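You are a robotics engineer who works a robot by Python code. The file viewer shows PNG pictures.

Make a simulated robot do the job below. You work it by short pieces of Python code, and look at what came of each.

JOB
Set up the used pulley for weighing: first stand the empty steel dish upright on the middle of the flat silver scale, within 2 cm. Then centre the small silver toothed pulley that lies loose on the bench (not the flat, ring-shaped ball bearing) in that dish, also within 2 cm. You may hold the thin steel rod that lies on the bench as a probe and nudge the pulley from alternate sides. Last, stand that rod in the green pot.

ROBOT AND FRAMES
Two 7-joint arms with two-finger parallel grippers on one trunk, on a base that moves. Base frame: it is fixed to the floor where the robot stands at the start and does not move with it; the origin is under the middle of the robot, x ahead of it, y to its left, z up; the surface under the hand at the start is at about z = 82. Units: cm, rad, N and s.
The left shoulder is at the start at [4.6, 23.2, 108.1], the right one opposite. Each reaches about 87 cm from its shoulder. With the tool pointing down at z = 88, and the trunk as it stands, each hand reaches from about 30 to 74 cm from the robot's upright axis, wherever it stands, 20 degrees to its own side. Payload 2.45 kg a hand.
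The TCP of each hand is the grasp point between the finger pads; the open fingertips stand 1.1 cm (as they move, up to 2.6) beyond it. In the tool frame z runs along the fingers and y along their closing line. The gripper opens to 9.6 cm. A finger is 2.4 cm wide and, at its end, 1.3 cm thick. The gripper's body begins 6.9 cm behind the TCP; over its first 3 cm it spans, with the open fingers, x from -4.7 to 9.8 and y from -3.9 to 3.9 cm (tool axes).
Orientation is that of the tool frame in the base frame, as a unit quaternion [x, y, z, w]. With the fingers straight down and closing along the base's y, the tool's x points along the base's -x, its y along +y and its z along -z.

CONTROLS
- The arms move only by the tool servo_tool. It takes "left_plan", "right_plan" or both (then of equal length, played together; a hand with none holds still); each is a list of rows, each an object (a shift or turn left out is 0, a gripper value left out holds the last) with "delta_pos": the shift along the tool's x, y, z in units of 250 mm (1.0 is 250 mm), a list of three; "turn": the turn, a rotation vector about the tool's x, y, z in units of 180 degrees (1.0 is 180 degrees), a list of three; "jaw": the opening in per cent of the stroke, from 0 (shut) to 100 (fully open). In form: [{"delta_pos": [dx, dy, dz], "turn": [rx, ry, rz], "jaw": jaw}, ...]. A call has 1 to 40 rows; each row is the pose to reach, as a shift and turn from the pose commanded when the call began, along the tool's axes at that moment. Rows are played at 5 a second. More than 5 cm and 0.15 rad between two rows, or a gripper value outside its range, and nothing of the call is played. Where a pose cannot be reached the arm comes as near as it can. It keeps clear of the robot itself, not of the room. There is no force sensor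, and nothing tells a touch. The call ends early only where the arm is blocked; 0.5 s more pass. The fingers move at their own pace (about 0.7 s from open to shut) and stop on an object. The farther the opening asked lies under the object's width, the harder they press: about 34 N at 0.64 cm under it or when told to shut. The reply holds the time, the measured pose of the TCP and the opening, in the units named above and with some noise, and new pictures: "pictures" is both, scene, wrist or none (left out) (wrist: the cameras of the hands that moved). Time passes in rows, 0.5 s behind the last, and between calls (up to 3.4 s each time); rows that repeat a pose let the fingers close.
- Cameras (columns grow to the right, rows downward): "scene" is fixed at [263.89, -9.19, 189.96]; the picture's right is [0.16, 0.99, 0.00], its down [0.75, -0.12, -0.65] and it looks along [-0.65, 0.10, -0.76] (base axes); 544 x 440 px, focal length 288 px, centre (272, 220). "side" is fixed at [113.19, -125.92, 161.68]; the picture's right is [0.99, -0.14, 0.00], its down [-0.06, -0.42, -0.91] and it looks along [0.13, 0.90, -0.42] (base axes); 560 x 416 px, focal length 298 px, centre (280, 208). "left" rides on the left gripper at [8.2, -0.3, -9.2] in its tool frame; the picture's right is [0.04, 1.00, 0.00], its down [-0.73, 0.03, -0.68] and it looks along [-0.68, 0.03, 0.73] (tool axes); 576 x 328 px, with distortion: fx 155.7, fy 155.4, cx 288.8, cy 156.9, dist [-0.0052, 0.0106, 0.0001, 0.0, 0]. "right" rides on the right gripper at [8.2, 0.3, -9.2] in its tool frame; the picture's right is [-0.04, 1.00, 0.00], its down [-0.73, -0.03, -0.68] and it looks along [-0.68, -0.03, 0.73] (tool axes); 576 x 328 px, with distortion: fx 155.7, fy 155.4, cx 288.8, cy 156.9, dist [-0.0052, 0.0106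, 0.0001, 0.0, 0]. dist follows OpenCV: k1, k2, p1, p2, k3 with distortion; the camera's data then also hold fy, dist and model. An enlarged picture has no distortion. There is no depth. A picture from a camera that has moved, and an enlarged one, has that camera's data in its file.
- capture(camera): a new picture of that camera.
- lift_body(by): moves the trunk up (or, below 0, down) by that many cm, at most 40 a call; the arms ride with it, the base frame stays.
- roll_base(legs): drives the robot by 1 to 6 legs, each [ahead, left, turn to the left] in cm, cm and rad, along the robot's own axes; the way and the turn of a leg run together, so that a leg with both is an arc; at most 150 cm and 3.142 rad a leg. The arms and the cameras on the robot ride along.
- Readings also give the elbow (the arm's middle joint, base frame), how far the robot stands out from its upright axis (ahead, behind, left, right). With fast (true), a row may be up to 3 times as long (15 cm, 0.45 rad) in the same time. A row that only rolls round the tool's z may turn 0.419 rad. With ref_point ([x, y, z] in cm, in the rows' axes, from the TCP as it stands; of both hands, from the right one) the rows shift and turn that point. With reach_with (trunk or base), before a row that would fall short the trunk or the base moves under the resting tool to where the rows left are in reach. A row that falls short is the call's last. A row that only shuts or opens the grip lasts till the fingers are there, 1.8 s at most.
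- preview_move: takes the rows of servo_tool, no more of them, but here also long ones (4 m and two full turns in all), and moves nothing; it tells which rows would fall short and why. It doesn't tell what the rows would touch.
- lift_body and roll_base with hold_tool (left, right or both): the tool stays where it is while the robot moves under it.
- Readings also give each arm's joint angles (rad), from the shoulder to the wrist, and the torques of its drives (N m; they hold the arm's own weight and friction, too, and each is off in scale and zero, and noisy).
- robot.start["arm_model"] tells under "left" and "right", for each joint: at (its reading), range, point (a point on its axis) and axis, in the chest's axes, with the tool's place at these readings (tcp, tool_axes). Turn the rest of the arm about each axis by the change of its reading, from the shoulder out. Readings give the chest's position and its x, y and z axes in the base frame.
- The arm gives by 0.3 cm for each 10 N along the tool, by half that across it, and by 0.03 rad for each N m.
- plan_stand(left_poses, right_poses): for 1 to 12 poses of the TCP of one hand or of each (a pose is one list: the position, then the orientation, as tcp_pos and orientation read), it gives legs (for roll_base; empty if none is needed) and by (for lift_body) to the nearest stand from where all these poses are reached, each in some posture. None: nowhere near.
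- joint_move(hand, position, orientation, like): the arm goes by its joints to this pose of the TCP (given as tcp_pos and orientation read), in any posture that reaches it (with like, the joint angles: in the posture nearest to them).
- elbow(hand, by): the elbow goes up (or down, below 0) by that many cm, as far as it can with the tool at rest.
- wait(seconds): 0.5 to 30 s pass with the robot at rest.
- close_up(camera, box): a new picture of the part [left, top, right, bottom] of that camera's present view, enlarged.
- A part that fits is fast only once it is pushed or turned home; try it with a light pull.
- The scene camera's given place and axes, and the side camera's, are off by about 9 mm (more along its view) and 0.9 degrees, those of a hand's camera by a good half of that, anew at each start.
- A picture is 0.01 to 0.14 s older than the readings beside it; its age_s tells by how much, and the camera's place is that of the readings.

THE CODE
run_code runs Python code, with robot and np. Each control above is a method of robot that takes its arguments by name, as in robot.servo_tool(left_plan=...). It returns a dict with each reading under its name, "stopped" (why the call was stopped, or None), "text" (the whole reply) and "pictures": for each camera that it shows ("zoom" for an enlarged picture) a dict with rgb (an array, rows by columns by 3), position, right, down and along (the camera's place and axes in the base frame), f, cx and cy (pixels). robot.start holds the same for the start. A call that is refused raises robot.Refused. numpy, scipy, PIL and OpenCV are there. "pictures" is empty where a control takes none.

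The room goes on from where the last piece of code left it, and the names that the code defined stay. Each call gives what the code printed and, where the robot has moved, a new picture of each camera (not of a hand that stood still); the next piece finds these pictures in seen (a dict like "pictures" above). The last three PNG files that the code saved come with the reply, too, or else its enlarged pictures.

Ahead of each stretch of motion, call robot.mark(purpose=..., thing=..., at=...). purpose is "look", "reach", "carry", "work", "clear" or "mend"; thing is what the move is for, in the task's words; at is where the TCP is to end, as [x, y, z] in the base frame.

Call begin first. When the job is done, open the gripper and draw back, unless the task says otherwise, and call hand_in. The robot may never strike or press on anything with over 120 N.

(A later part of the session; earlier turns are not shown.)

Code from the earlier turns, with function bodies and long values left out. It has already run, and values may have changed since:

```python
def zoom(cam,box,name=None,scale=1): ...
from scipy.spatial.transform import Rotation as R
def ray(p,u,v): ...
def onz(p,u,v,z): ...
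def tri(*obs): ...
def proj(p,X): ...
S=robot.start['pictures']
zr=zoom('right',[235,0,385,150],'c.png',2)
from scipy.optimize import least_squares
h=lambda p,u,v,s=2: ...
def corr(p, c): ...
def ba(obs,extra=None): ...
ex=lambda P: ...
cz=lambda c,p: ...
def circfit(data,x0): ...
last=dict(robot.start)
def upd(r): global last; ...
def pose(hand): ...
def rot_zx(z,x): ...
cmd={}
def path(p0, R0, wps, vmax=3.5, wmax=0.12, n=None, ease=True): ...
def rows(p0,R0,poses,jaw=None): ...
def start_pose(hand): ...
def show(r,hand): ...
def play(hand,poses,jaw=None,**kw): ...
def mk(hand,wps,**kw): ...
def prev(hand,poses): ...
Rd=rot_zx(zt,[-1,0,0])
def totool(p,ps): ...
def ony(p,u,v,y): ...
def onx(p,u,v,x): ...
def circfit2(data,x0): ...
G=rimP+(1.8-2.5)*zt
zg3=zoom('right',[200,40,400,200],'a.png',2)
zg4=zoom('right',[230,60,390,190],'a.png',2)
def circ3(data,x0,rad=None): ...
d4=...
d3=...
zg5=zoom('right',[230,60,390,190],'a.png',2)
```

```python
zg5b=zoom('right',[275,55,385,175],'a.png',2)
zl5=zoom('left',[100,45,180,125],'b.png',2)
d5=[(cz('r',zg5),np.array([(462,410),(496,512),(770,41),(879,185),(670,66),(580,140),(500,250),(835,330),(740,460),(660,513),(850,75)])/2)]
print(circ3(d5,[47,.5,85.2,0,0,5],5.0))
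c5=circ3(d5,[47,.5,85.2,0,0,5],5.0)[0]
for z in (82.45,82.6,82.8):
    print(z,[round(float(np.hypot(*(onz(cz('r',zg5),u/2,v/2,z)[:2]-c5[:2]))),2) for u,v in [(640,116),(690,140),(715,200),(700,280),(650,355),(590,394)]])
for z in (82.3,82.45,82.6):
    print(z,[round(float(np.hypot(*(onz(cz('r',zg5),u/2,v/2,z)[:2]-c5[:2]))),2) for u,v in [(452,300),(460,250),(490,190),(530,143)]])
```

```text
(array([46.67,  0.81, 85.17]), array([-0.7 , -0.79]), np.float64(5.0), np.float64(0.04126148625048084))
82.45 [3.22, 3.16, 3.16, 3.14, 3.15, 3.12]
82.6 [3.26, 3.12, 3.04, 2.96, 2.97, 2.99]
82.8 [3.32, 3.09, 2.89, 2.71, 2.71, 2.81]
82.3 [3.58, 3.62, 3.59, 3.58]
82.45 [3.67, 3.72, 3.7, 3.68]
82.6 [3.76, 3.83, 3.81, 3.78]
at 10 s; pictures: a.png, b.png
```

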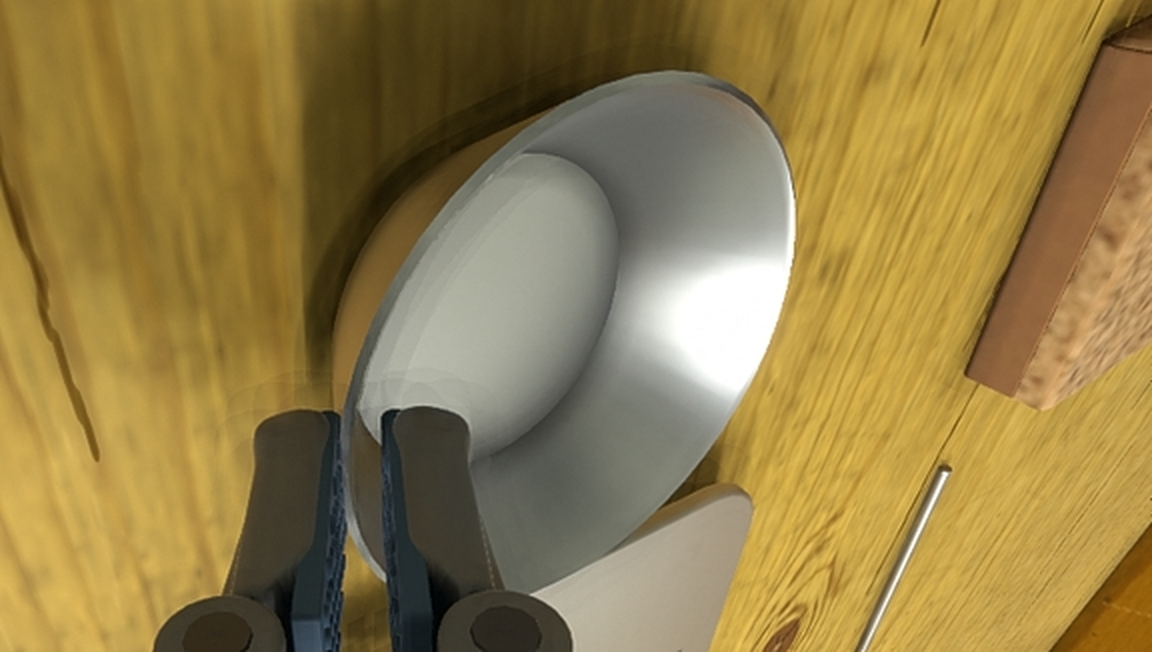

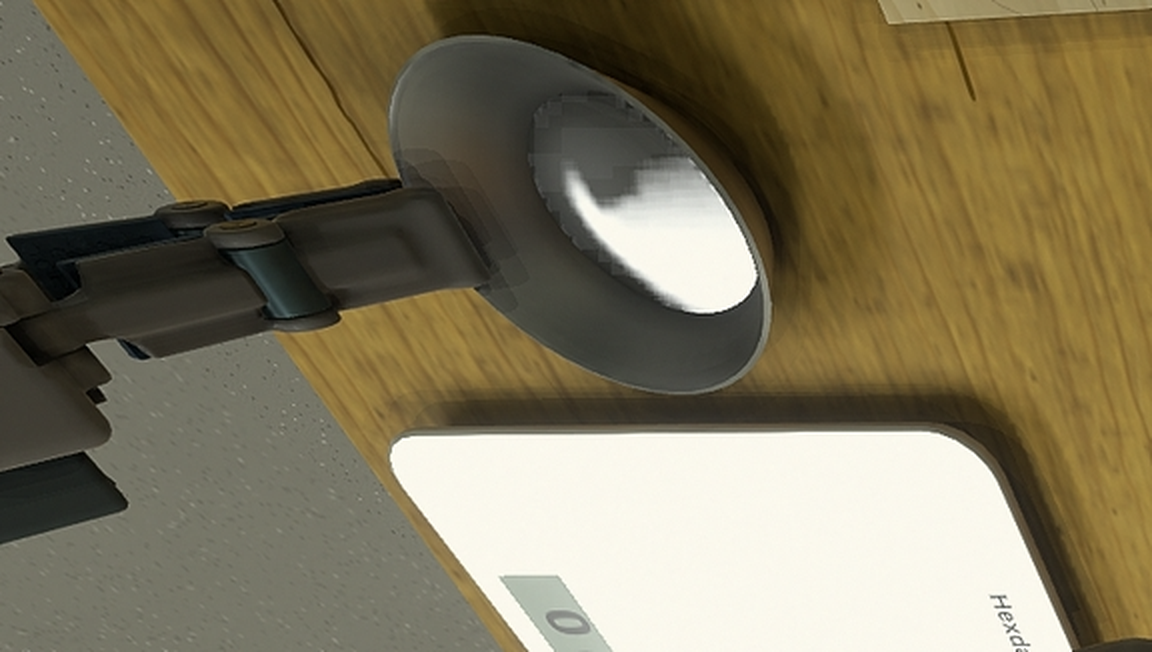

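```python
def tilted(deg):
    a=np.radians(deg); z=np.array([0,np.sin(a),-np.cos(a)]); return z,rot_zx(z,[-1,0,0])
def attip(tip,deg):
    z,Rr=tilted(deg); return (np.array(tip,float)-2.55*z,Rr)
tip=np.array([46.97,-2.88,83.2])
g1=attip(tip,32)
robot.mark(purpose='mend',thing='empty steel dish',at=g1[0].tolist())
ps=mk('right',[g1],n=4)
p2=[attip(tip+[0,0,.1],36),attip(tip+[0,0,.25],41)]
p3=[attip(tip+[0,0,.7],41),attip(tip+[0,0,1.3],41)]
r=play('right',ps+[g1]+p2+p3,jaw=[13]*4+[6.5]*5)
zg6=zoom('right',[230,60,390,190],'a.png',2); poseG6=pose('right')
zsd=zoom('side',[70,220,150,280],'b.png',1.5)
zsc=zoom('scene',[205,75,255,115],'c.png',1.5)
```

```text
stopped None | t 12.5 | tcp [46.89 -4.51 86.34] q [-0.001, 0.936, 0.351, 0.0] w 0.66
 joints [1.504, 0.796, -1.504, 1.93, -1.361, 0.915, -2.14] torq [14.25, 0.9, 9.23, 1.1, 0.32, -0.37, 0.04] elbow [30.4, -45.76, 103.14] base [-0.08, -0.25, 0.006] chest [3.06, 0.14, 108.26]
at 13 s; pictures: scene, right, side, a.png, b.png, c.png
```

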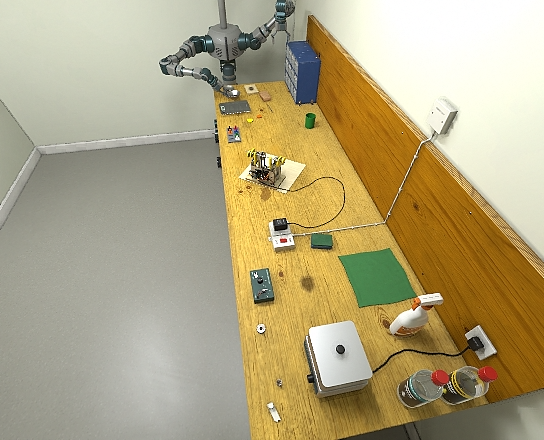

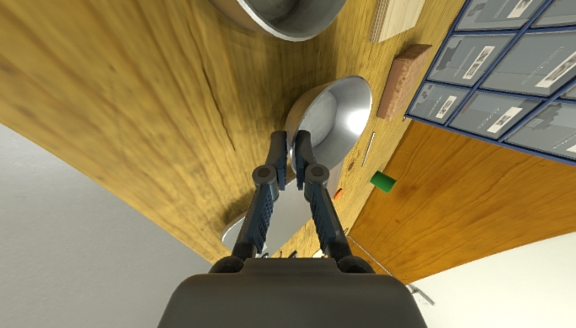

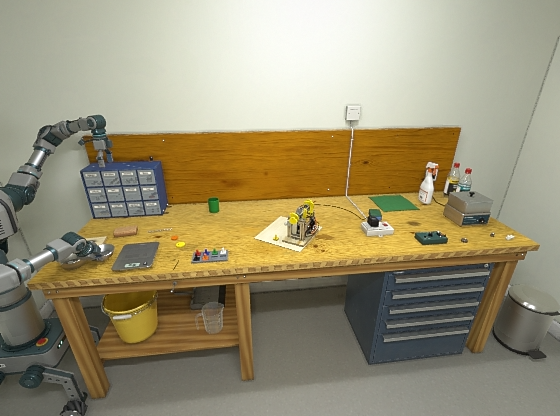

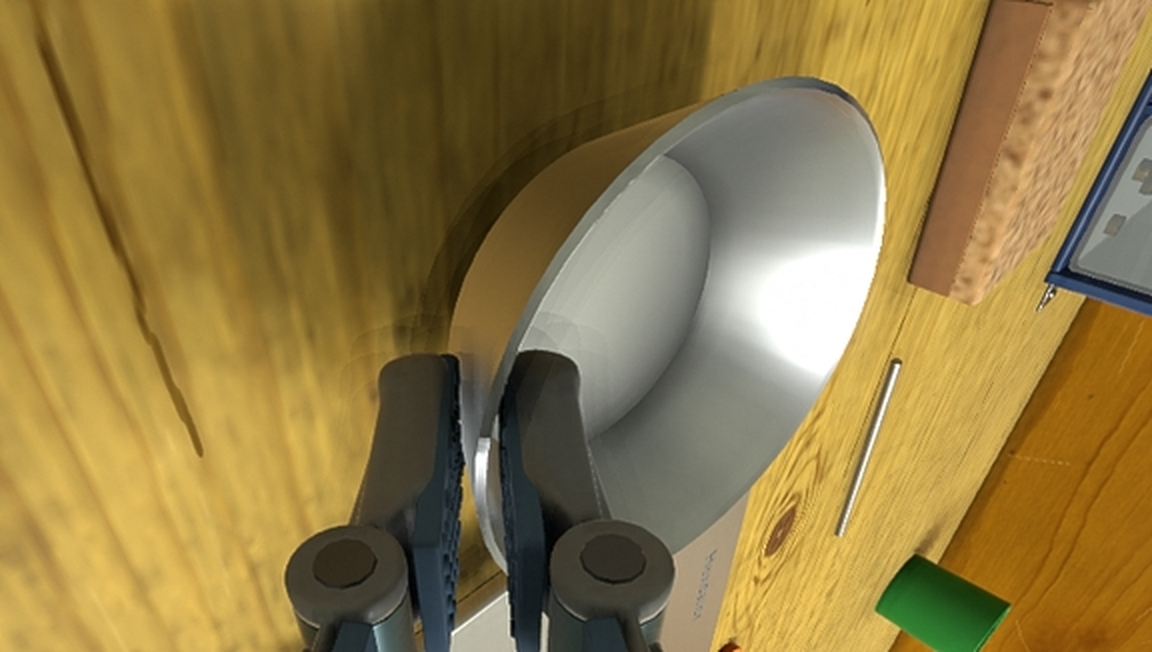

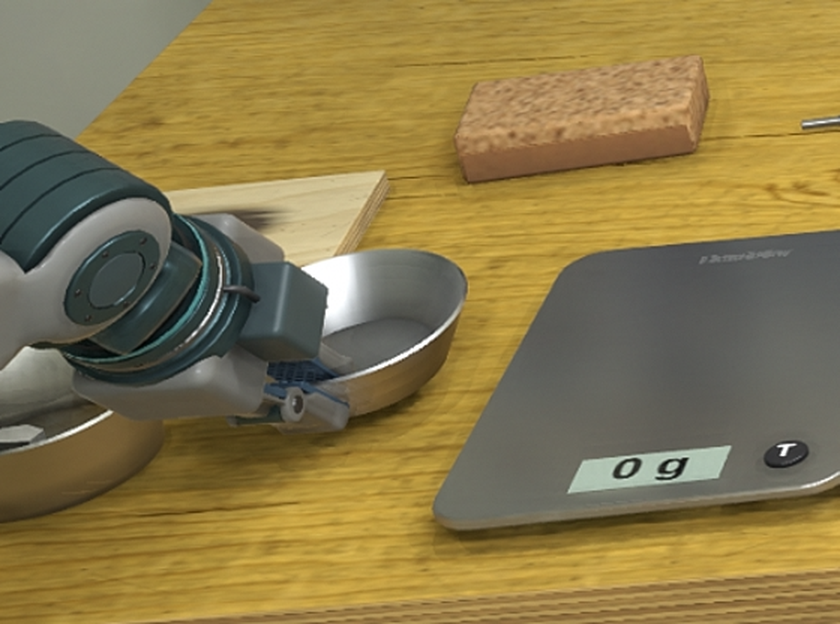

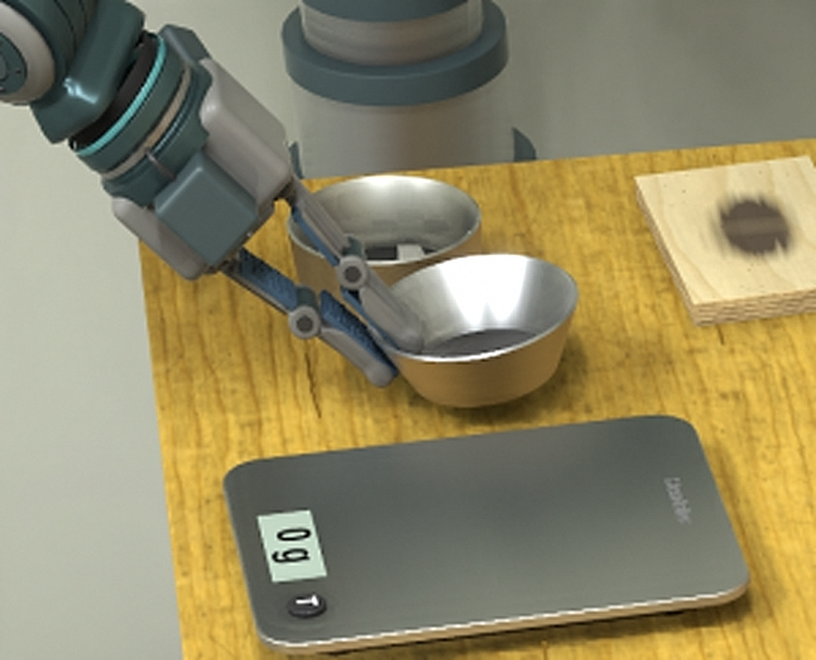

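```python
d6=[(cz('r',zg6),np.array([(474,470),(500,562),(792,76),(887,205),(690,115),(600,198),(520,315),(850,345),(770,470),(700,537),(865,112)])/2),
(cz('sc',zsc),np.array([(579,293),(500,254),(460,360),(420,268),(545,335)])/1.5),(cz('sd',zsd),np.array([(468,280),(395,249),(400,356),(450,322)])/1.5)]
print(circ3(d6[:1],[46.6,.5,86.8,0,0,5],5.0)); print(circ3(d6,[46.6,.5,86.8,0,0,5],5.0))
E=np.array([onz(cz('r',zr),u/2,v/2,84.08)[:2] for u,v in [(380,347),(740,311),(775,345),(735,570),(700,599),(420,617),(388,590),(342,385)]])
print(E)
a=np.radians(2.8); ux=np.array([np.cos(a),np.sin(a)]); uy=np.array([-np.sin(a),np.cos(a)])
print(E@ux,E@uy)
cx_=(np.mean((E@ux)[[0,1]])+np.mean((E@ux)[[4,5]]))/2; cy_=(np.mean((E@uy)[[2,3]])+np.mean((E@uy)[[6,7]]))/2
scaleC=cx_*ux+cy_*uy; print(scaleC)
```

```text
(array([46.95,  0.48, 86.65]), array([ 6.53, -0.65]), np.float64(5.0), np.float64(0.021281622785179904))
(array([46.82,  0.38, 86.79]), array([ 5.49, -0.13]), np.float64(5.0), np.float64(0.0924848307443557))
[[ 54.01  -9.69]
 [ 52.97   7.66]
 [ 54.55   9.71]
 [ 67.62  10.56]
 [ 69.77   8.79]
 [ 70.69  -9.36]
 [ 68.48 -11.19]
 [ 55.76 -11.89]]
[53.47 53.28 54.96 68.05 70.11 70.15 67.85 55.11] [-12.32   5.06   7.03   7.24   5.37 -12.8  -14.52 -14.6 ]
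[61.86 -0.69]
at 13 s; pictures: none, as the robot has not moved
```

```python
pm,Rm=poseG6
off=Rm.inv().apply(np.array([46.9,0.44,86.7])-pm); print(off)
def fordish(c,deg):
    z,Rr=tilted(deg); return (np.array(c,float)-Rr.apply(off),Rr)
T=np.array([61.86,-0.69,84.08+2.87])
end=fordish(T,35)
robot.mark(purpose='carry',thing='empty steel dish',at=end[0].tolist())
ps=mk('right',[fordish([48.3,0.3,88.5],39),fordish([53,0,89.0],38),fordish(T+[-1,0,1.6],36),fordish(T+[0,0,.7],35),end],vmax=1.5)
print(len(ps),end[0])
r=play('right',ps)
zg7=zoom('right',[200,50,400,210],'a.png',2); poseG7=pose('right')
zsd=zoom('side',[95,220,175,280],'b.png',1.5)
zsc=zoom('scene',[207,80,257,120],'c.png',1.5)
```

```text
[-0.02  3.97  2.98]
16 [61.84 -5.65 87.12]
stopped None | t 16.9 | tcp [61.76 -5.76 87.03] q [-0.001, 0.954, 0.301, -0.001] w 0.66
 joints [1.557, 0.494, -1.452, 1.243, -1.227, 1.18, -2.496] torq [19.29, 1.38, 8.87, 1.06, 0.69, -0.08, 0.05] elbow [35.69, -36.88, 104.55] base [-0.08, -0.25, 0.006] chest [3.03, 0.05, 108.41]
at 17 s; pictures: scene, right, side, a.png, b.png, c.png
```

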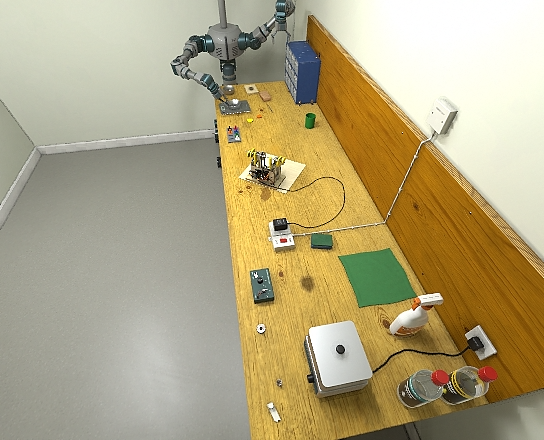

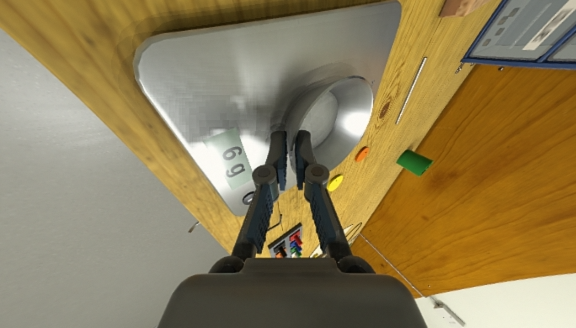

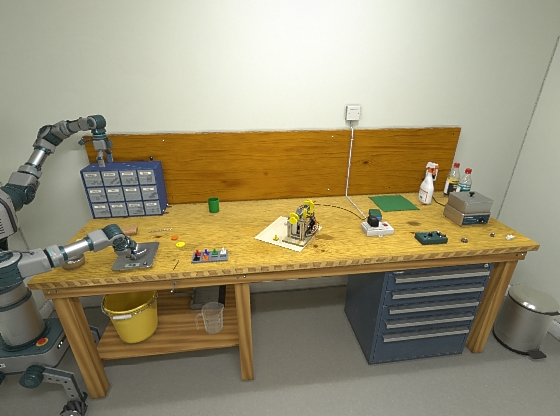

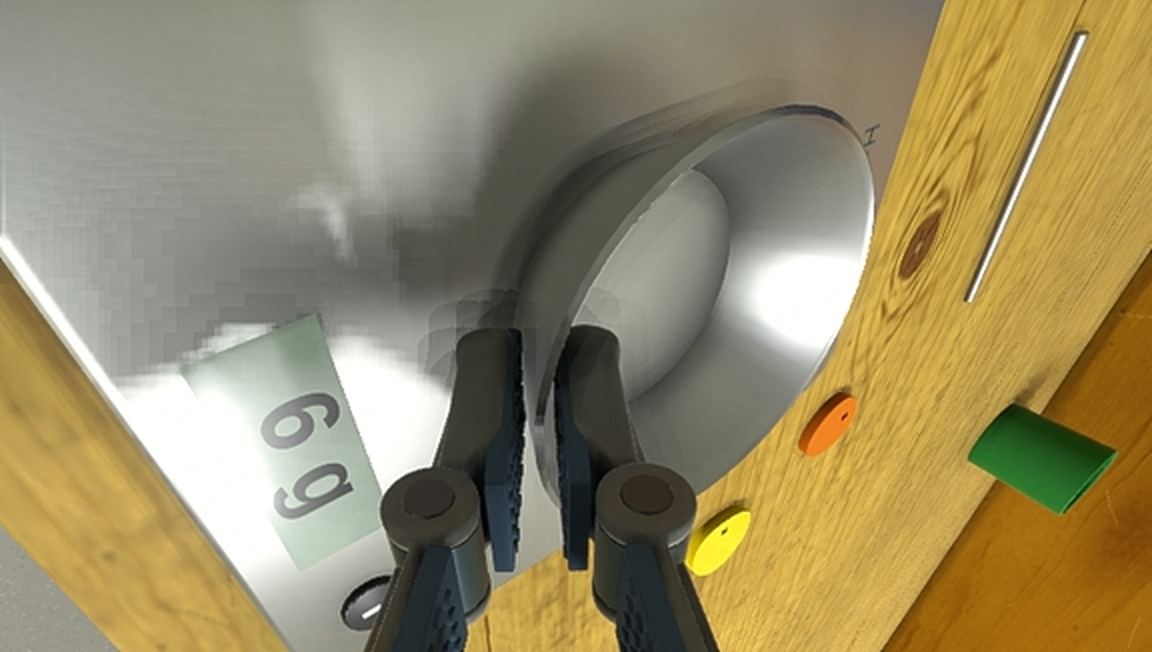

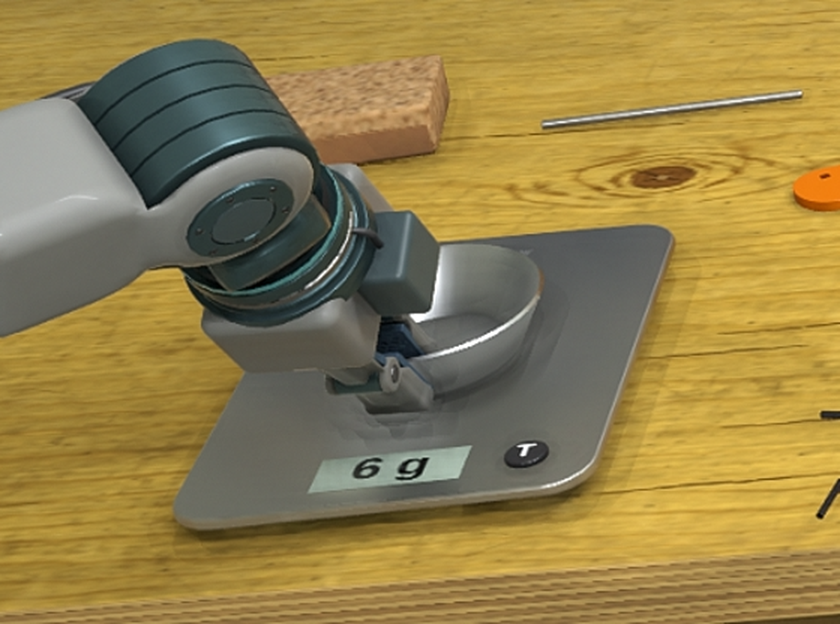

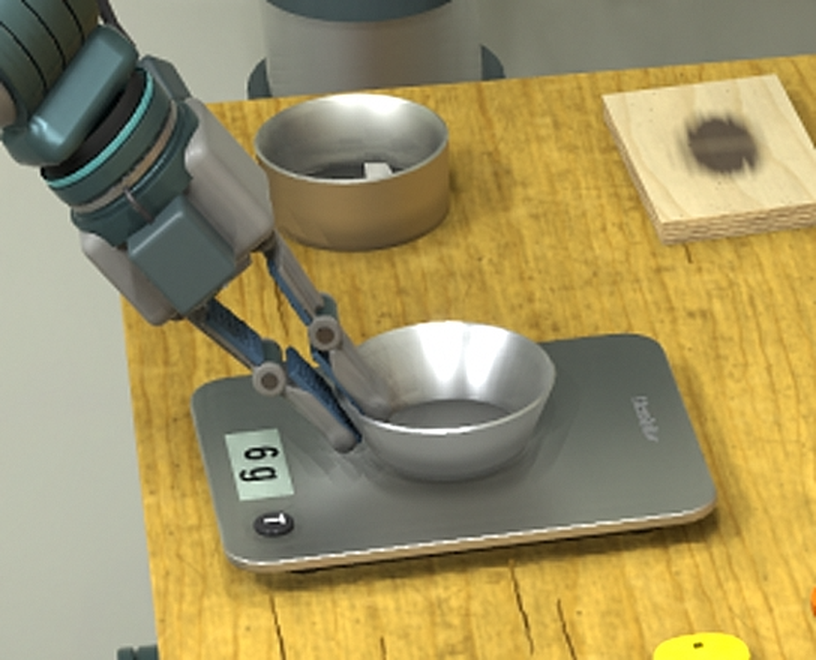

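```python
print(last['stands out'])
sdc=cz('sd',S['side']); scc=cz('sc',S['scene'])
za=zoom('side',[0,330,120,416],'a.png',1.5); zb=zoom('scene',[190,105,270,185],'b.png',1.5)
for u,v in [(214,86),(222,170),(232,260),(250,439)]: print('edge sc',onz(scc,u,v,82.3))
for u,v in [(27,284),(280,263),(540,243)]: print('edge sd',onz(sdc,u,v,82.3))
for n,(u,v) in dict(leg1=(91,398),leg1b=(104,397),leg2=(247,380),drawer=(370,364),drawer2=(462,354),leg3=(477,352),bin=(520,345)).items(): print(n,onz(sdc,u,v,0))
for n,(u,v) in dict(wall=(120,146),wall2=(40,153),wall3=(0,222)).items(): print(n,onz(scc,u,v,0))
Rdn=rot_zx([0,0,-1],[-1,0,0])
for rel in ([40,50,84.9],[45,52,84.9],[35,54,84.9]):
    print(rel); prev('left',[(np.array(rel)+[0,0,10],Rdn),(np.array(rel),Rdn)])
print(robot.plan_stand(left_poses=[[243.5,-2.9,85,0,1,0,0],[243.5,-2.9,97,0,1,0,0]])['text'])
```

```text
[67.1, 28.4, 56.0, 44.1]
edge sc [ 21.38 -14.03  82.3 ]
edge sc [130.06 -14.49  82.3 ]
edge sc [192.58 -14.13  82.3 ]
edge sc [256.46 -14.32  82.3 ]
edge sd [ 22.51 -15.02  82.3 ]
edge sd [127.83 -13.36  82.3 ]
edge sd [262.38 -12.61  82.3 ]
leg1 [24.51 -8.98  0.  ]
leg1b [31.32 -9.29  0.  ]
leg2 [109.22  -9.22   0.  ]
drawer [183.91  -8.26   0.  ]
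drawer2 [244.44  -8.81   0.  ]
leg3 [254.93  -8.65   0.  ]
bin [286.69  -7.3    0.  ]
wall [ -33.57 -127.93    0.  ]
wall2 [ -35.17 -211.26    0.  ]
wall3 [  64.48 -211.79    0.  ]
[40, 50, 84.9]
every row is in reach
[45, 52, 84.9]
every row is in reach
[35, 54, 84.9]
every row is in reach
legs: None
by: None
at 17 s; pictures: scene, side, a.png, b.png
```

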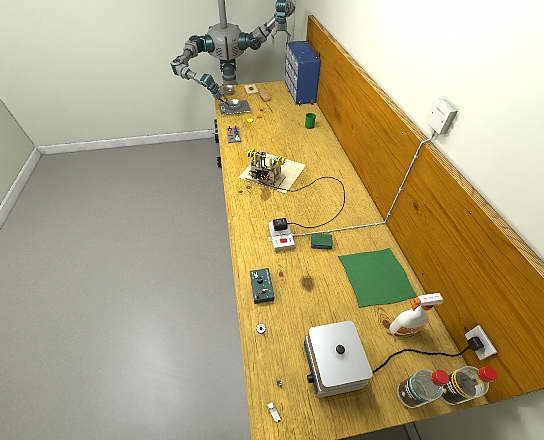

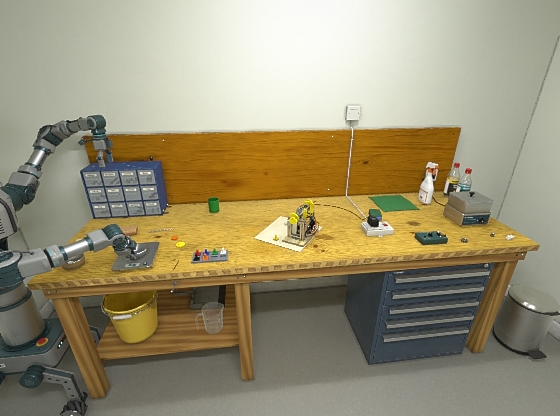

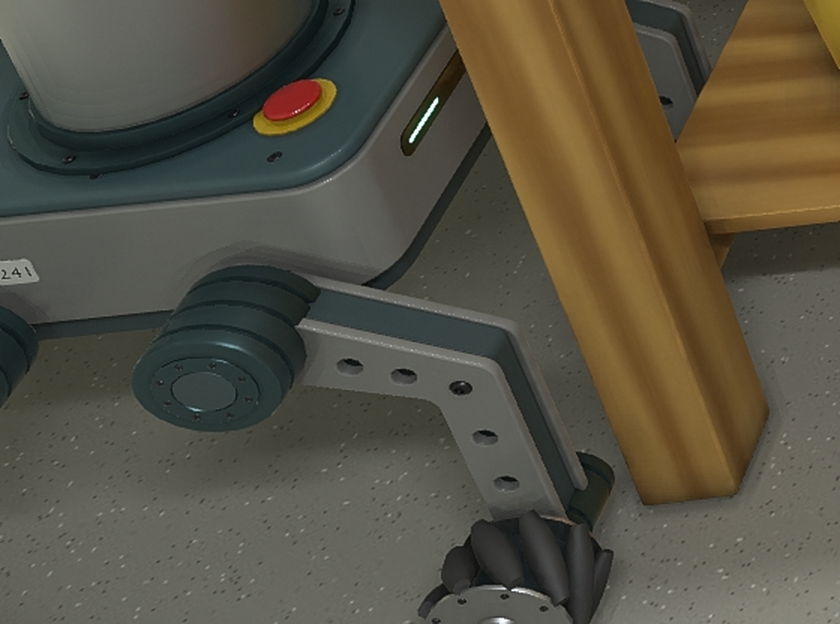

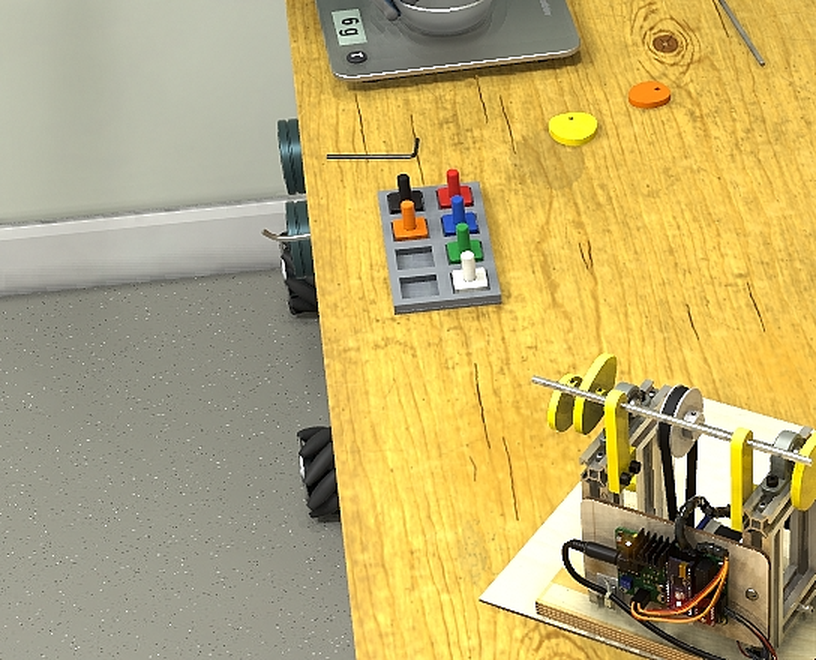

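```python
zw=zoom('scene',[185,115,245,175],'a.png',2)
zv=zoom('side',[0,285,130,416],'b.png',2)
zu=zoom('side',[50,365,120,416],'c.png',2)
print('hub',tri((cz('sd',za),497/1.5,622/1.5),(cz('sc',zb),301/1.5,470/1.5)))
for u,v in [(305,316),(270,278),(0,297),(325,521)]: print(onz(cz('sc',zb),u/1.5,v/1.5,0))
for u,v in [(643,503),(733,496),(770,420)]: print(onz(cz('sd',za),u/1.5,v/1.5,0))
```

```text
hub (array([ 22.54, -22.26,   6.83]), [0.18, 0.18])
[-19.9  -20.49   0.  ]
[-29.86 -24.8    0.  ]
[-31.7  -61.69   0.  ]
[ 24.55 -20.43   0.  ]
[25.14 -9.46  0.  ]
[31.86 -9.76  0.  ]
[32.32 -3.6   0.  ]
at 17 s; pictures: a.png, b.png, c.png
```

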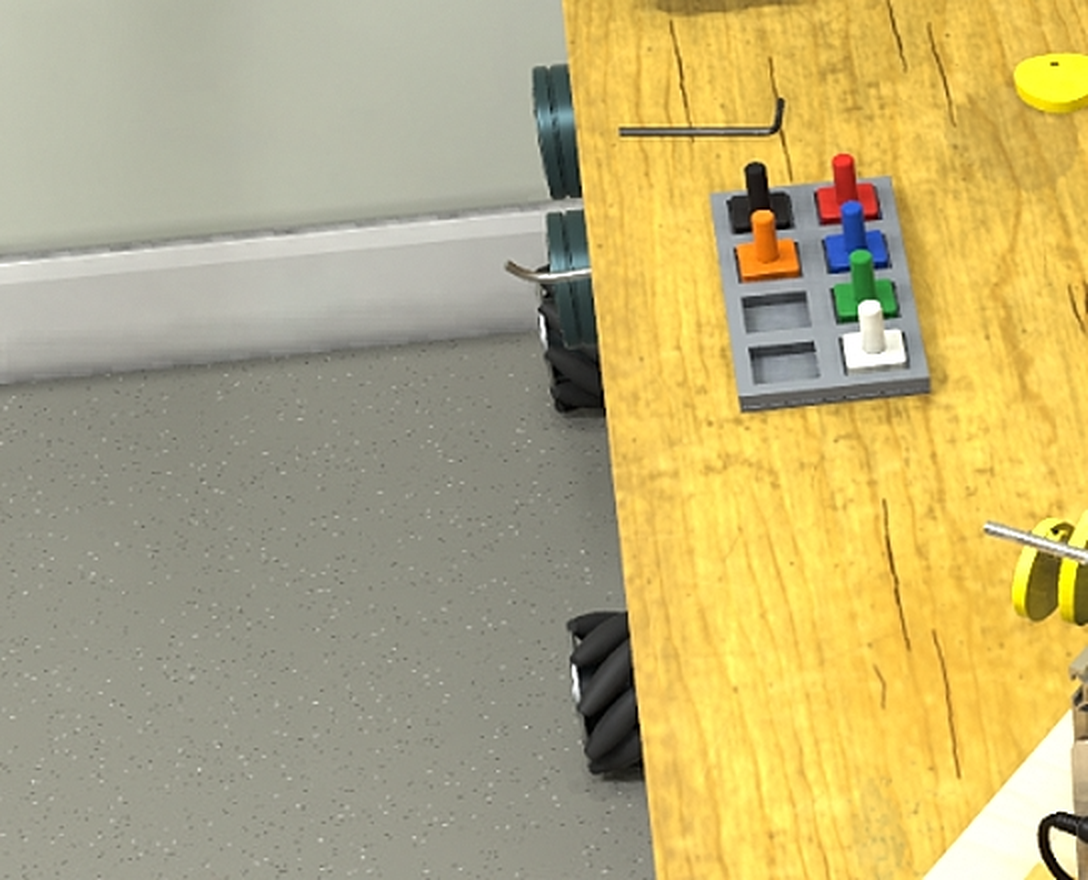

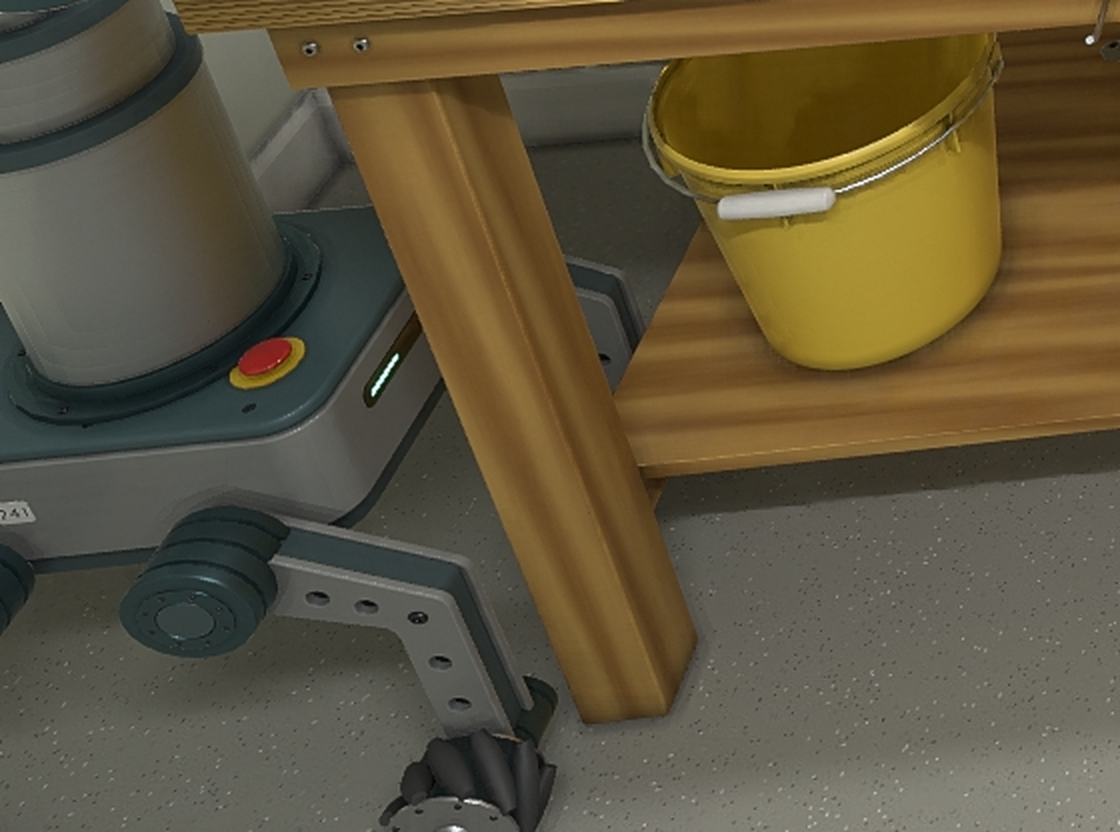

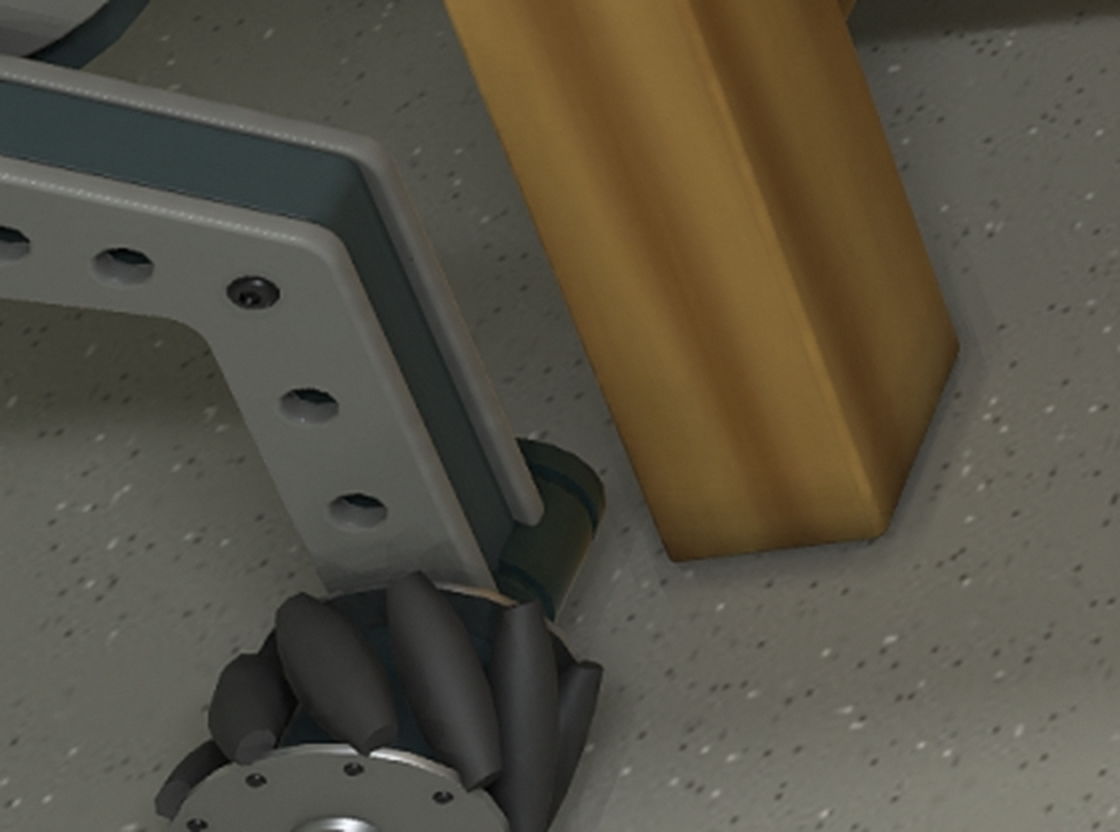

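```python
V=cz('sd',zv); W=cz('sc',zw); U=cz('sd',zu)
print('hip face',tri((V,185/2,620/2),(W,553/2,280/2)))
print('hub',tri((U,338/2,830/2),(W,575/2,686/2)))
print('LED y=0',ony(V,392/2,365/2,-.25),' estop',ony(V,266/2,355/2,-8))
Sh=onx(V,640/2,466/2,31.9); print('shelf at leg',Sh, onx(V,645/2,479/2,31.9))
print('shelf front',onz(V,1119/2,418/2,Sh[2]),'left edge',onz(V,617/2,395/2,Sh[2]),onz(V,700/2,226/2,Sh[2]))
print('stretcher',onx(V,665/2,478/2,31.9),onx(V,655/2,510/2,31.9),onx(V,665/2,478/2,30),onx(V,655/2,510/2,30))
for yb in (-14,-15,-16,-17):
    print(yb,'bracket knee',ony(V,455/2,592/2,yb),'foot',ony(V,510/2,733/2,yb),'screw',ony(V,419/2,618/2,yb))
for yb in (10,12,14): print(yb,'FL knee',ony(V,625/2,270/2,yb+4),ony(V,612/2,295/2,yb),'hole',ony(V,604/2,357/2,yb))
print('motor end',onz(U,600/2,490/2,7.5),onz(U,560/2,447/2,9))
print('wheel front',onz(U,600/2,668/2,8),onz(U,545/2,830/2,6.5))
print('leg',[onz(U,u/2,v/2,0) for u,v in [(675,561),(883,538),(959,348)]])
print('leg top',ony(V,329/2,89/2,-9.5),ony(V,432/2,80/2,-9.5),'apron',ony(V,292/2,88/2,-11.5),ony(V,270/2,30/2,-11.5))
print('body corner',[ony(V,u/2,v/2,-13) for u,v in [(270,437),(330,522),(0,460)]], [onx(V,u/2,v/2,16.5) for u,v in [(320,405),(405,285),(365,495),(443,378)]])
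print('room corner',onz(V,352/2,160/2,0),onz(V,310/2,205/2,0),onz(V,660/2,140/2,0))
print('skirting',[onz(W,u/2,v/2,0) for u,v in [(0,384),(270,359),(540,334)]],'rear wheel',onz(W,575/2,411/2,0),'front wheel',onz(W,610/2,776/2,0))
print('rear hub',onz(W,542/2,328/2,6.5),'front hub',onz(W,575/2,686/2,6.5))
print('hook',tri((V,1090/2,40/2),(W,511/2,265/2)))
```

```text
hip face (array([  9.43, -19.67,  30.32]), [0.01, 0.01])
hub (array([ 22.53, -22.22,   6.88]), [0.03, 0.03])
LED y=0 [14.71 -0.25 33.41]  estop [12.5  -8.   43.55]
shelf at leg [31.9  -2.3  21.41] [31.9  -2.25 19.77]
shelf front [71.31 -2.48 21.41] left edge [26.89  5.57 21.41] [26.52 25.47 21.41]
stretcher [31.9   0.2  16.84] [31.9  -2.37 16.1 ] [30.    3.14 13.46] [30.    0.52 12.7 ]
-14 bracket knee [ 23.25 -14.    23.15] foot [ 22.85 -14.     6.04] screw [ 19.95 -14.    20.69]
-15 bracket knee [ 24.05 -15.    24.39] foot [ 23.66 -15.     7.43] screw [ 20.78 -15.    21.95]
-16 bracket knee [ 24.86 -16.    25.62] foot [ 24.47 -16.     8.82] screw [ 21.61 -16.    23.21]
-17 bracket knee [ 25.66 -17.    26.86] foot [ 25.27 -17.    10.21] screw [ 22.45 -17.    24.46]
10 FL knee [25.67 14.   27.65] [26.43 10.   28.72] hole [24.02 10.   21.47]
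12 FL knee [24.42 16.   25.74] [25.16 12.   26.77] hole [22.71 12.   19.42]
14 FL knee [23.17 18.   23.83] [23.88 14.   24.82] hole [21.4  14.   17.36]
motor end [ 26.01 -12.28   7.5 ] [ 24.9 -11.7   9. ]
wheel front [ 28.91 -18.75   8.  ] [ 28.65 -22.75   6.5 ]
leg [array([25.41, -9.68,  0.  ]), array([32.1 , -9.74,  0.  ]), array([32.04, -2.9 ,  0.  ])]
leg top [25.25 -9.5  69.27] [32.03 -9.5  69.33] apron [ 24.49 -11.5   71.19] [ 24.62 -11.5   76.21]
body corner [array([ 14.58, -13.  ,  40.44]), array([ 15.96, -13.  ,  31.02]), array([ -3.56, -13.  ,  40.83])] [array([ 16.5 , -10.22,  40.23]), array([16.5 ,  1.79, 39.89]), array([16.5 , -9.81, 29.87]), array([16.5 ,  1.83, 29.29])]
room corner [-31.3  64.6   0. ] [-32.13  57.57   0.  ] [ 3.29 63.52  0.  ]
skirting [array([-31.85, -64.63,   0.  ]), array([-31.64, -43.99,   0.  ]), array([-31.43, -23.06,   0.  ])] rear wheel [-20.52 -20.91   0.  ] front wheel [ 24.09 -20.85   0.  ]
rear hub [-22.11 -22.39   6.5 ] front hub [ 22.07 -22.26   6.5 ]
hook (array([ 79.84, -18.66,  75.52]), [0.03, 0.03])
at 17 s; pictures: none, as the robot has not moved
```

```python
print('machine',tri((sdc,309,201),(scc,253,151)),tri((sdc,292,217),(scc,281,160)))
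pe,Re=cmd['right']; tip0=pe+Re.apply([0,0,2.55]); z30=tilted(30)[0]
home=np.array([45,-22,108.])
robot.mark(purpose='clear',thing='empty steel dish',at=home.tolist())
a1=attip(tip0,32)
ps=path(a1[0],a1[1],[attip(tip0-3.2*z30,30),attip(tip0-7*z30+[-1,0,0],26),(home,Rdn)],vmax=3.2)
ps=[a1]+ps
jw=[14]*4+list(np.linspace(18,45,len(ps)-4)); 
jw=[14]*5+[45]*(len(ps)-5)
print(len(ps)); print(np.array([p+Rr.apply([0,0,2.55]) for p,Rr in ps[:7]]))
r=play('right',ps,jaw=jw); print(r['stands out'])
zg8=zoom('right',[230,30,450,200],'a.png',2)
zsd=zoom('side',[95,220,175,280],'b.png',1.5)
zsc=zoom('scene',[207,80,257,120],'c.png',1.5)
```

```text
machine (array([144.51,   3.06, 104.58]), [0.84, 0.84]) (array([138.11,  18.33,  90.36]), [0.71, 0.71])
15
[[ 61.84  -4.19  85.03]
 [ 61.84  -4.49  85.55]
 [ 61.84  -5.24  86.84]
 [ 61.68  -6.41  88.92]
 [ 60.75  -7.83  91.29]
 [ 59.67  -9.35  93.34]
 [ 58.4  -10.9   95.33]]
stopped None | t 20.5 | tcp [ 45.02 -22.13 108.01] q [0.001, 1.0, 0.0, 0.002] w 4.31
 joints [2.157, 0.85, -1.543, 1.84, -1.175, 1.84, -2.093] torq [12.49, -2.14, 7.22, -2.99, 0.03, 0.39, -0.03] elbow [27.09, -47.09, 119.25] base [-0.08, -0.25, 0.006] chest [3.08, -0.04, 108.28]
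[50.0, 28.4, 55.8, 53.8]
at 21 s; pictures: scene, right, side, a.png, b.png, c.png
```

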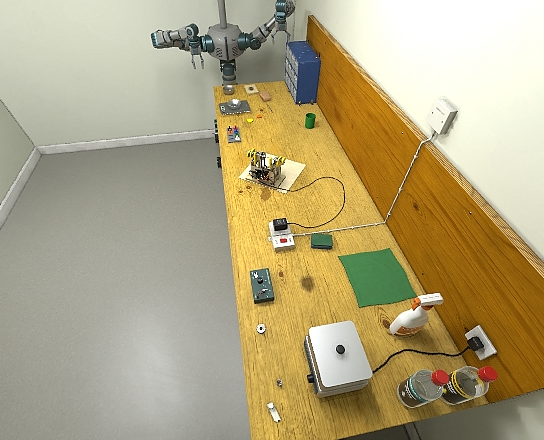

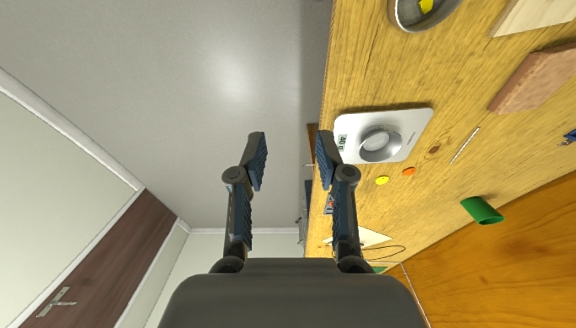

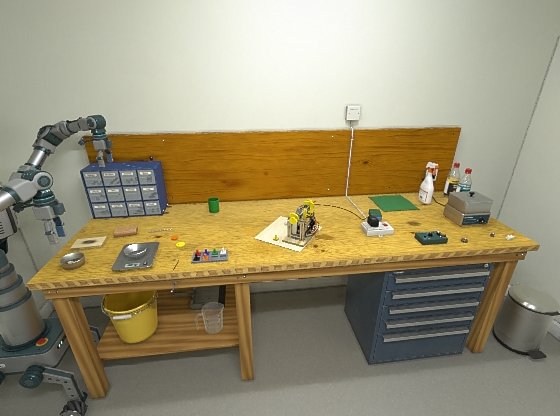

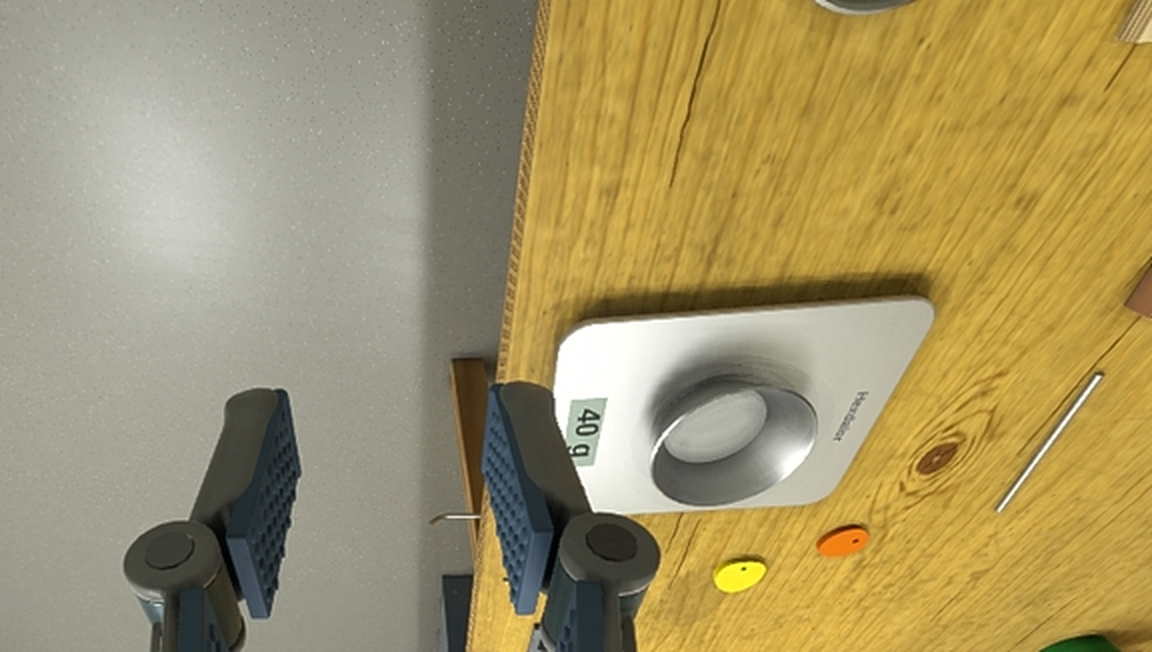

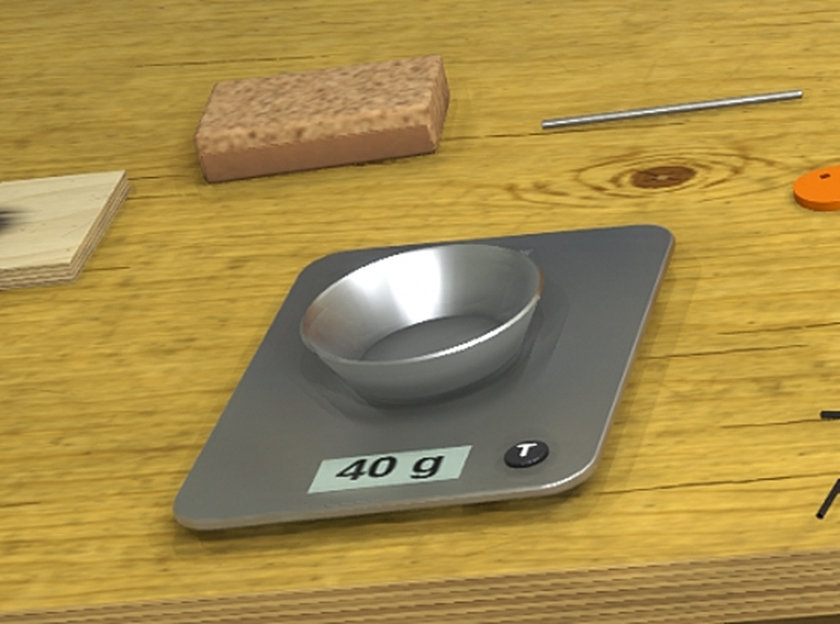

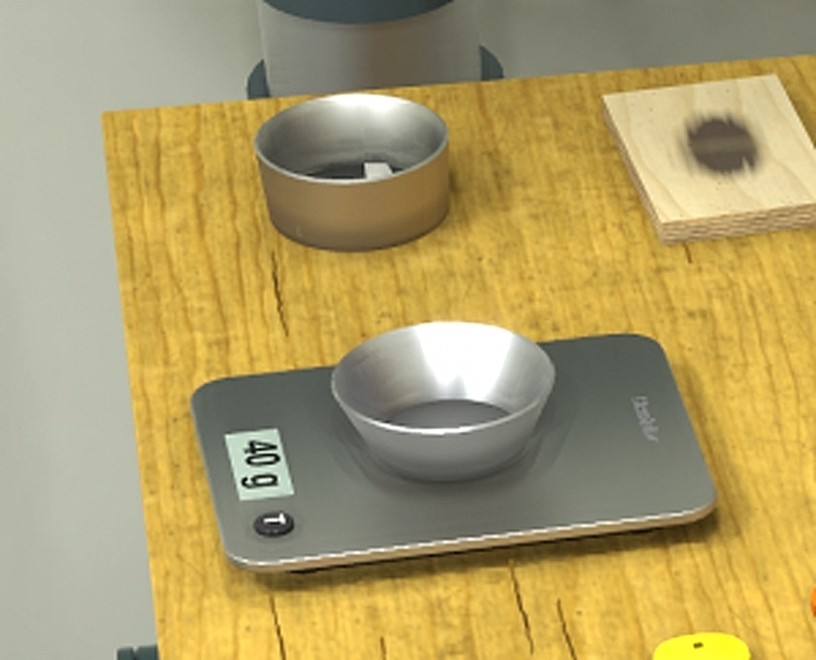

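```python
d8=[(cz('r',zg8),np.array([(650,465),(818,428),(765,382),(700,505),(690,408),(785,475)])/2),
(cz('sc',zsc),np.array([(331,384),(555,374),(445,321),(440,433)])/1.5),(cz('sd',zsd),np.array([(301,330),(544,280),(470,244),(370,364),(480,338),(370,265)])/1.5)]
print(circ3(d8,[62,-.7,87,0,0,5],5.0),scaleC)
dishC=circ3(d8,[62,-.7,87,0,0,5],5.0)[0]
def rectpts(x0,x1,y0,y1,st=1.5):
    xs=np.linspace(x0,x1,max(2,int((x1-x0)/st)+1)); ys=np.linspace(y0,y1,max(2,int((y1-y0)/st)+1))
    return np.array([(x,y) for x in xs for y in (y0,y1)]+[(x,y) for y in ys for x in (x0,x1)])
def mirror(p): return np.vstack([p*[a,b] for a in(1,-1) for b in (1,-1)])
wheels=mirror(rectpts(15.8,28.4,16.8,22.5)); brk=mirror(rectpts(8,25,11.3,16.8)); body=rectpts(-17,17,-14,14)
elb=np.array([12.6,47.9])+8*np.array([(np.cos(a),np.sin(a)) for a in np.linspace(0,6.28,16)])
def dbox(p,x0,x1,y0,y1):
    dx=np.maximum(x0-p[:,0],p[:,0]-x1);dy=np.maximum(y0-p[:,1],p[:,1]-y1)
    return np.min(np.hypot(np.maximum(dx,0),np.maximum(dy,0))+np.minimum(np.maximum(dx,dy),0))
def clear(s):
    c,sn=np.cos(s[2]),np.sin(s[2]);M=np.array([[c,sn],[-sn,c]]);T_=lambda p:p@M+s[:2]
    w,b,bo=T_(wheels),T_(brk),T_(body);al=np.vstack([w,b,bo])
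    return np.array([al[:,0].min()+31.4,dbox(al,24.95,31.8,-9.7,-2.9),dbox(np.vstack([b,bo]),26.2,110,-2.4,60),dbox(w,28.6+0,110,-2.4,60)+2,T_(elb)[:,0].min()+33,dbox(s[None,:2],21.5,260,-14.5,60)-12])
def sim(s,legs,n=12):
    out=[];s=np.array(s,float)
    for a,l,t in legs:
        for u in np.arange(1,n+1)/n:
            th=t*u
            A,B=(np.sin(th)/t,(1-np.cos(th))/t) if abs(t)>1e-6 else (u,0)
            d=np.array([a*A-l*B,a*B+l*A]);c,sn=np.cos(s[2]),np.sin(s[2])
            out.append(np.array([s[0]+c*d[0]-sn*d[1],s[1]+sn*d[0]+c*d[1],s[2]+th]))
        s=out[-1]
    return np.array(out)
def legto(s,g):
    t=g[2]-s[2];c,sn=np.cos(s[2]),np.sin(s[2]);D=np.array(g[:2])-s[:2];d=np.array([c*D[0]+sn*D[1],-sn*D[0]+c*D[1]])
    if abs(t)<1e-6: return [float(d[0]),float(d[1]),0.]
    A,B=np.sin(t)/t,(1-np.cos(t))/t
    x=np.linalg.solve([[A,-B],[B,A]],d); return [float(x[0]),float(x[1]),float(t)]
s0=np.array(last['robot x, y, heading']); print(clear(s0))
from scipy.optimize import minimize
def cost(x):
    l1=[x[0],x[1],0.6]; tr=sim(s0,[l1],16); cl=np.array([clear(s) for s in tr]).min(1)
    return np.sum(np.exp(-cl*1.5))
o=minimize(cost,[2,-25],method='Nelder-Mead'); print(o.x)
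tr=sim(s0,[[o.x[0],o.x[1],.6]],10)
for s in tr: print(s,clear(s))
for g in ([45,-56,np.pi/2],[55,-56,np.pi/2],[38,-54,np.pi/2]):
    l2=legto(tr[-1],g); t2=sim(tr[-1],[l2],10); print(g,l2,np.array([clear(s) for s in t2]).min(0))
```

```text
(array([61.44, -0.6 , 86.96]), array([-0.93,  0.21]), np.float64(5.0), np.float64(0.1296348060355076)) [61.86 -0.69]
[ 2.79  1.7   1.35  2.38 37.4   9.58]
[  3.78 -24.75]
[ 0.39 -2.71  0.07] [ 1.96  2.64  1.61  2.98 34.88  9.11]
[ 1.   -5.14  0.13] [ 1.4   3.5   1.82  3.54 32.51  8.5 ]
[ 1.76 -7.52  0.19] [ 1.09  4.3   1.96  4.04 30.28  7.74]
[ 2.66 -9.86  0.25] [ 1.03  4.7   2.05  4.49 28.22  6.84]
[  3.69 -12.14   0.31] [ 1.24  4.04  2.07  4.89 26.32  5.81]
[  4.87 -14.35   0.37] [ 1.7   3.43  2.03  5.23 24.59  4.63]
[  6.17 -16.48   0.43] [ 2.41  2.91  1.93  5.51 23.01  3.46]
[  7.6  -18.54   0.49] [ 3.38  2.49  1.77  5.74 21.45  2.48]
[  9.15 -20.51   0.55] [ 4.59  2.18  1.56  5.91 20.07  1.74]
[ 10.81 -22.38   0.61] [ 6.05  1.99  1.28  6.01 18.89  1.28]
[45, -56, 1.5707963267948966] [-14.482903494376107, -47.71460075923618, 0.9647963267948966] [ 7.75  0.76  1.85  7.21 12.19  3.4 ]
[55, -56, 1.5707963267948966] [-9.658921860401625, -56.92660040261284, 0.9647963267948966] [ 8.7  -1.07  0.96  6.03 15.9   3.24]
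[38, -54, 1.5707963267948966] [-16.017290709482914, -40.30140468207762, 0.9647963267948966] [7.18 1.63 2.43 7.79 8.93 3.35]
at 21 s; pictures: none, as the robot has not moved
```

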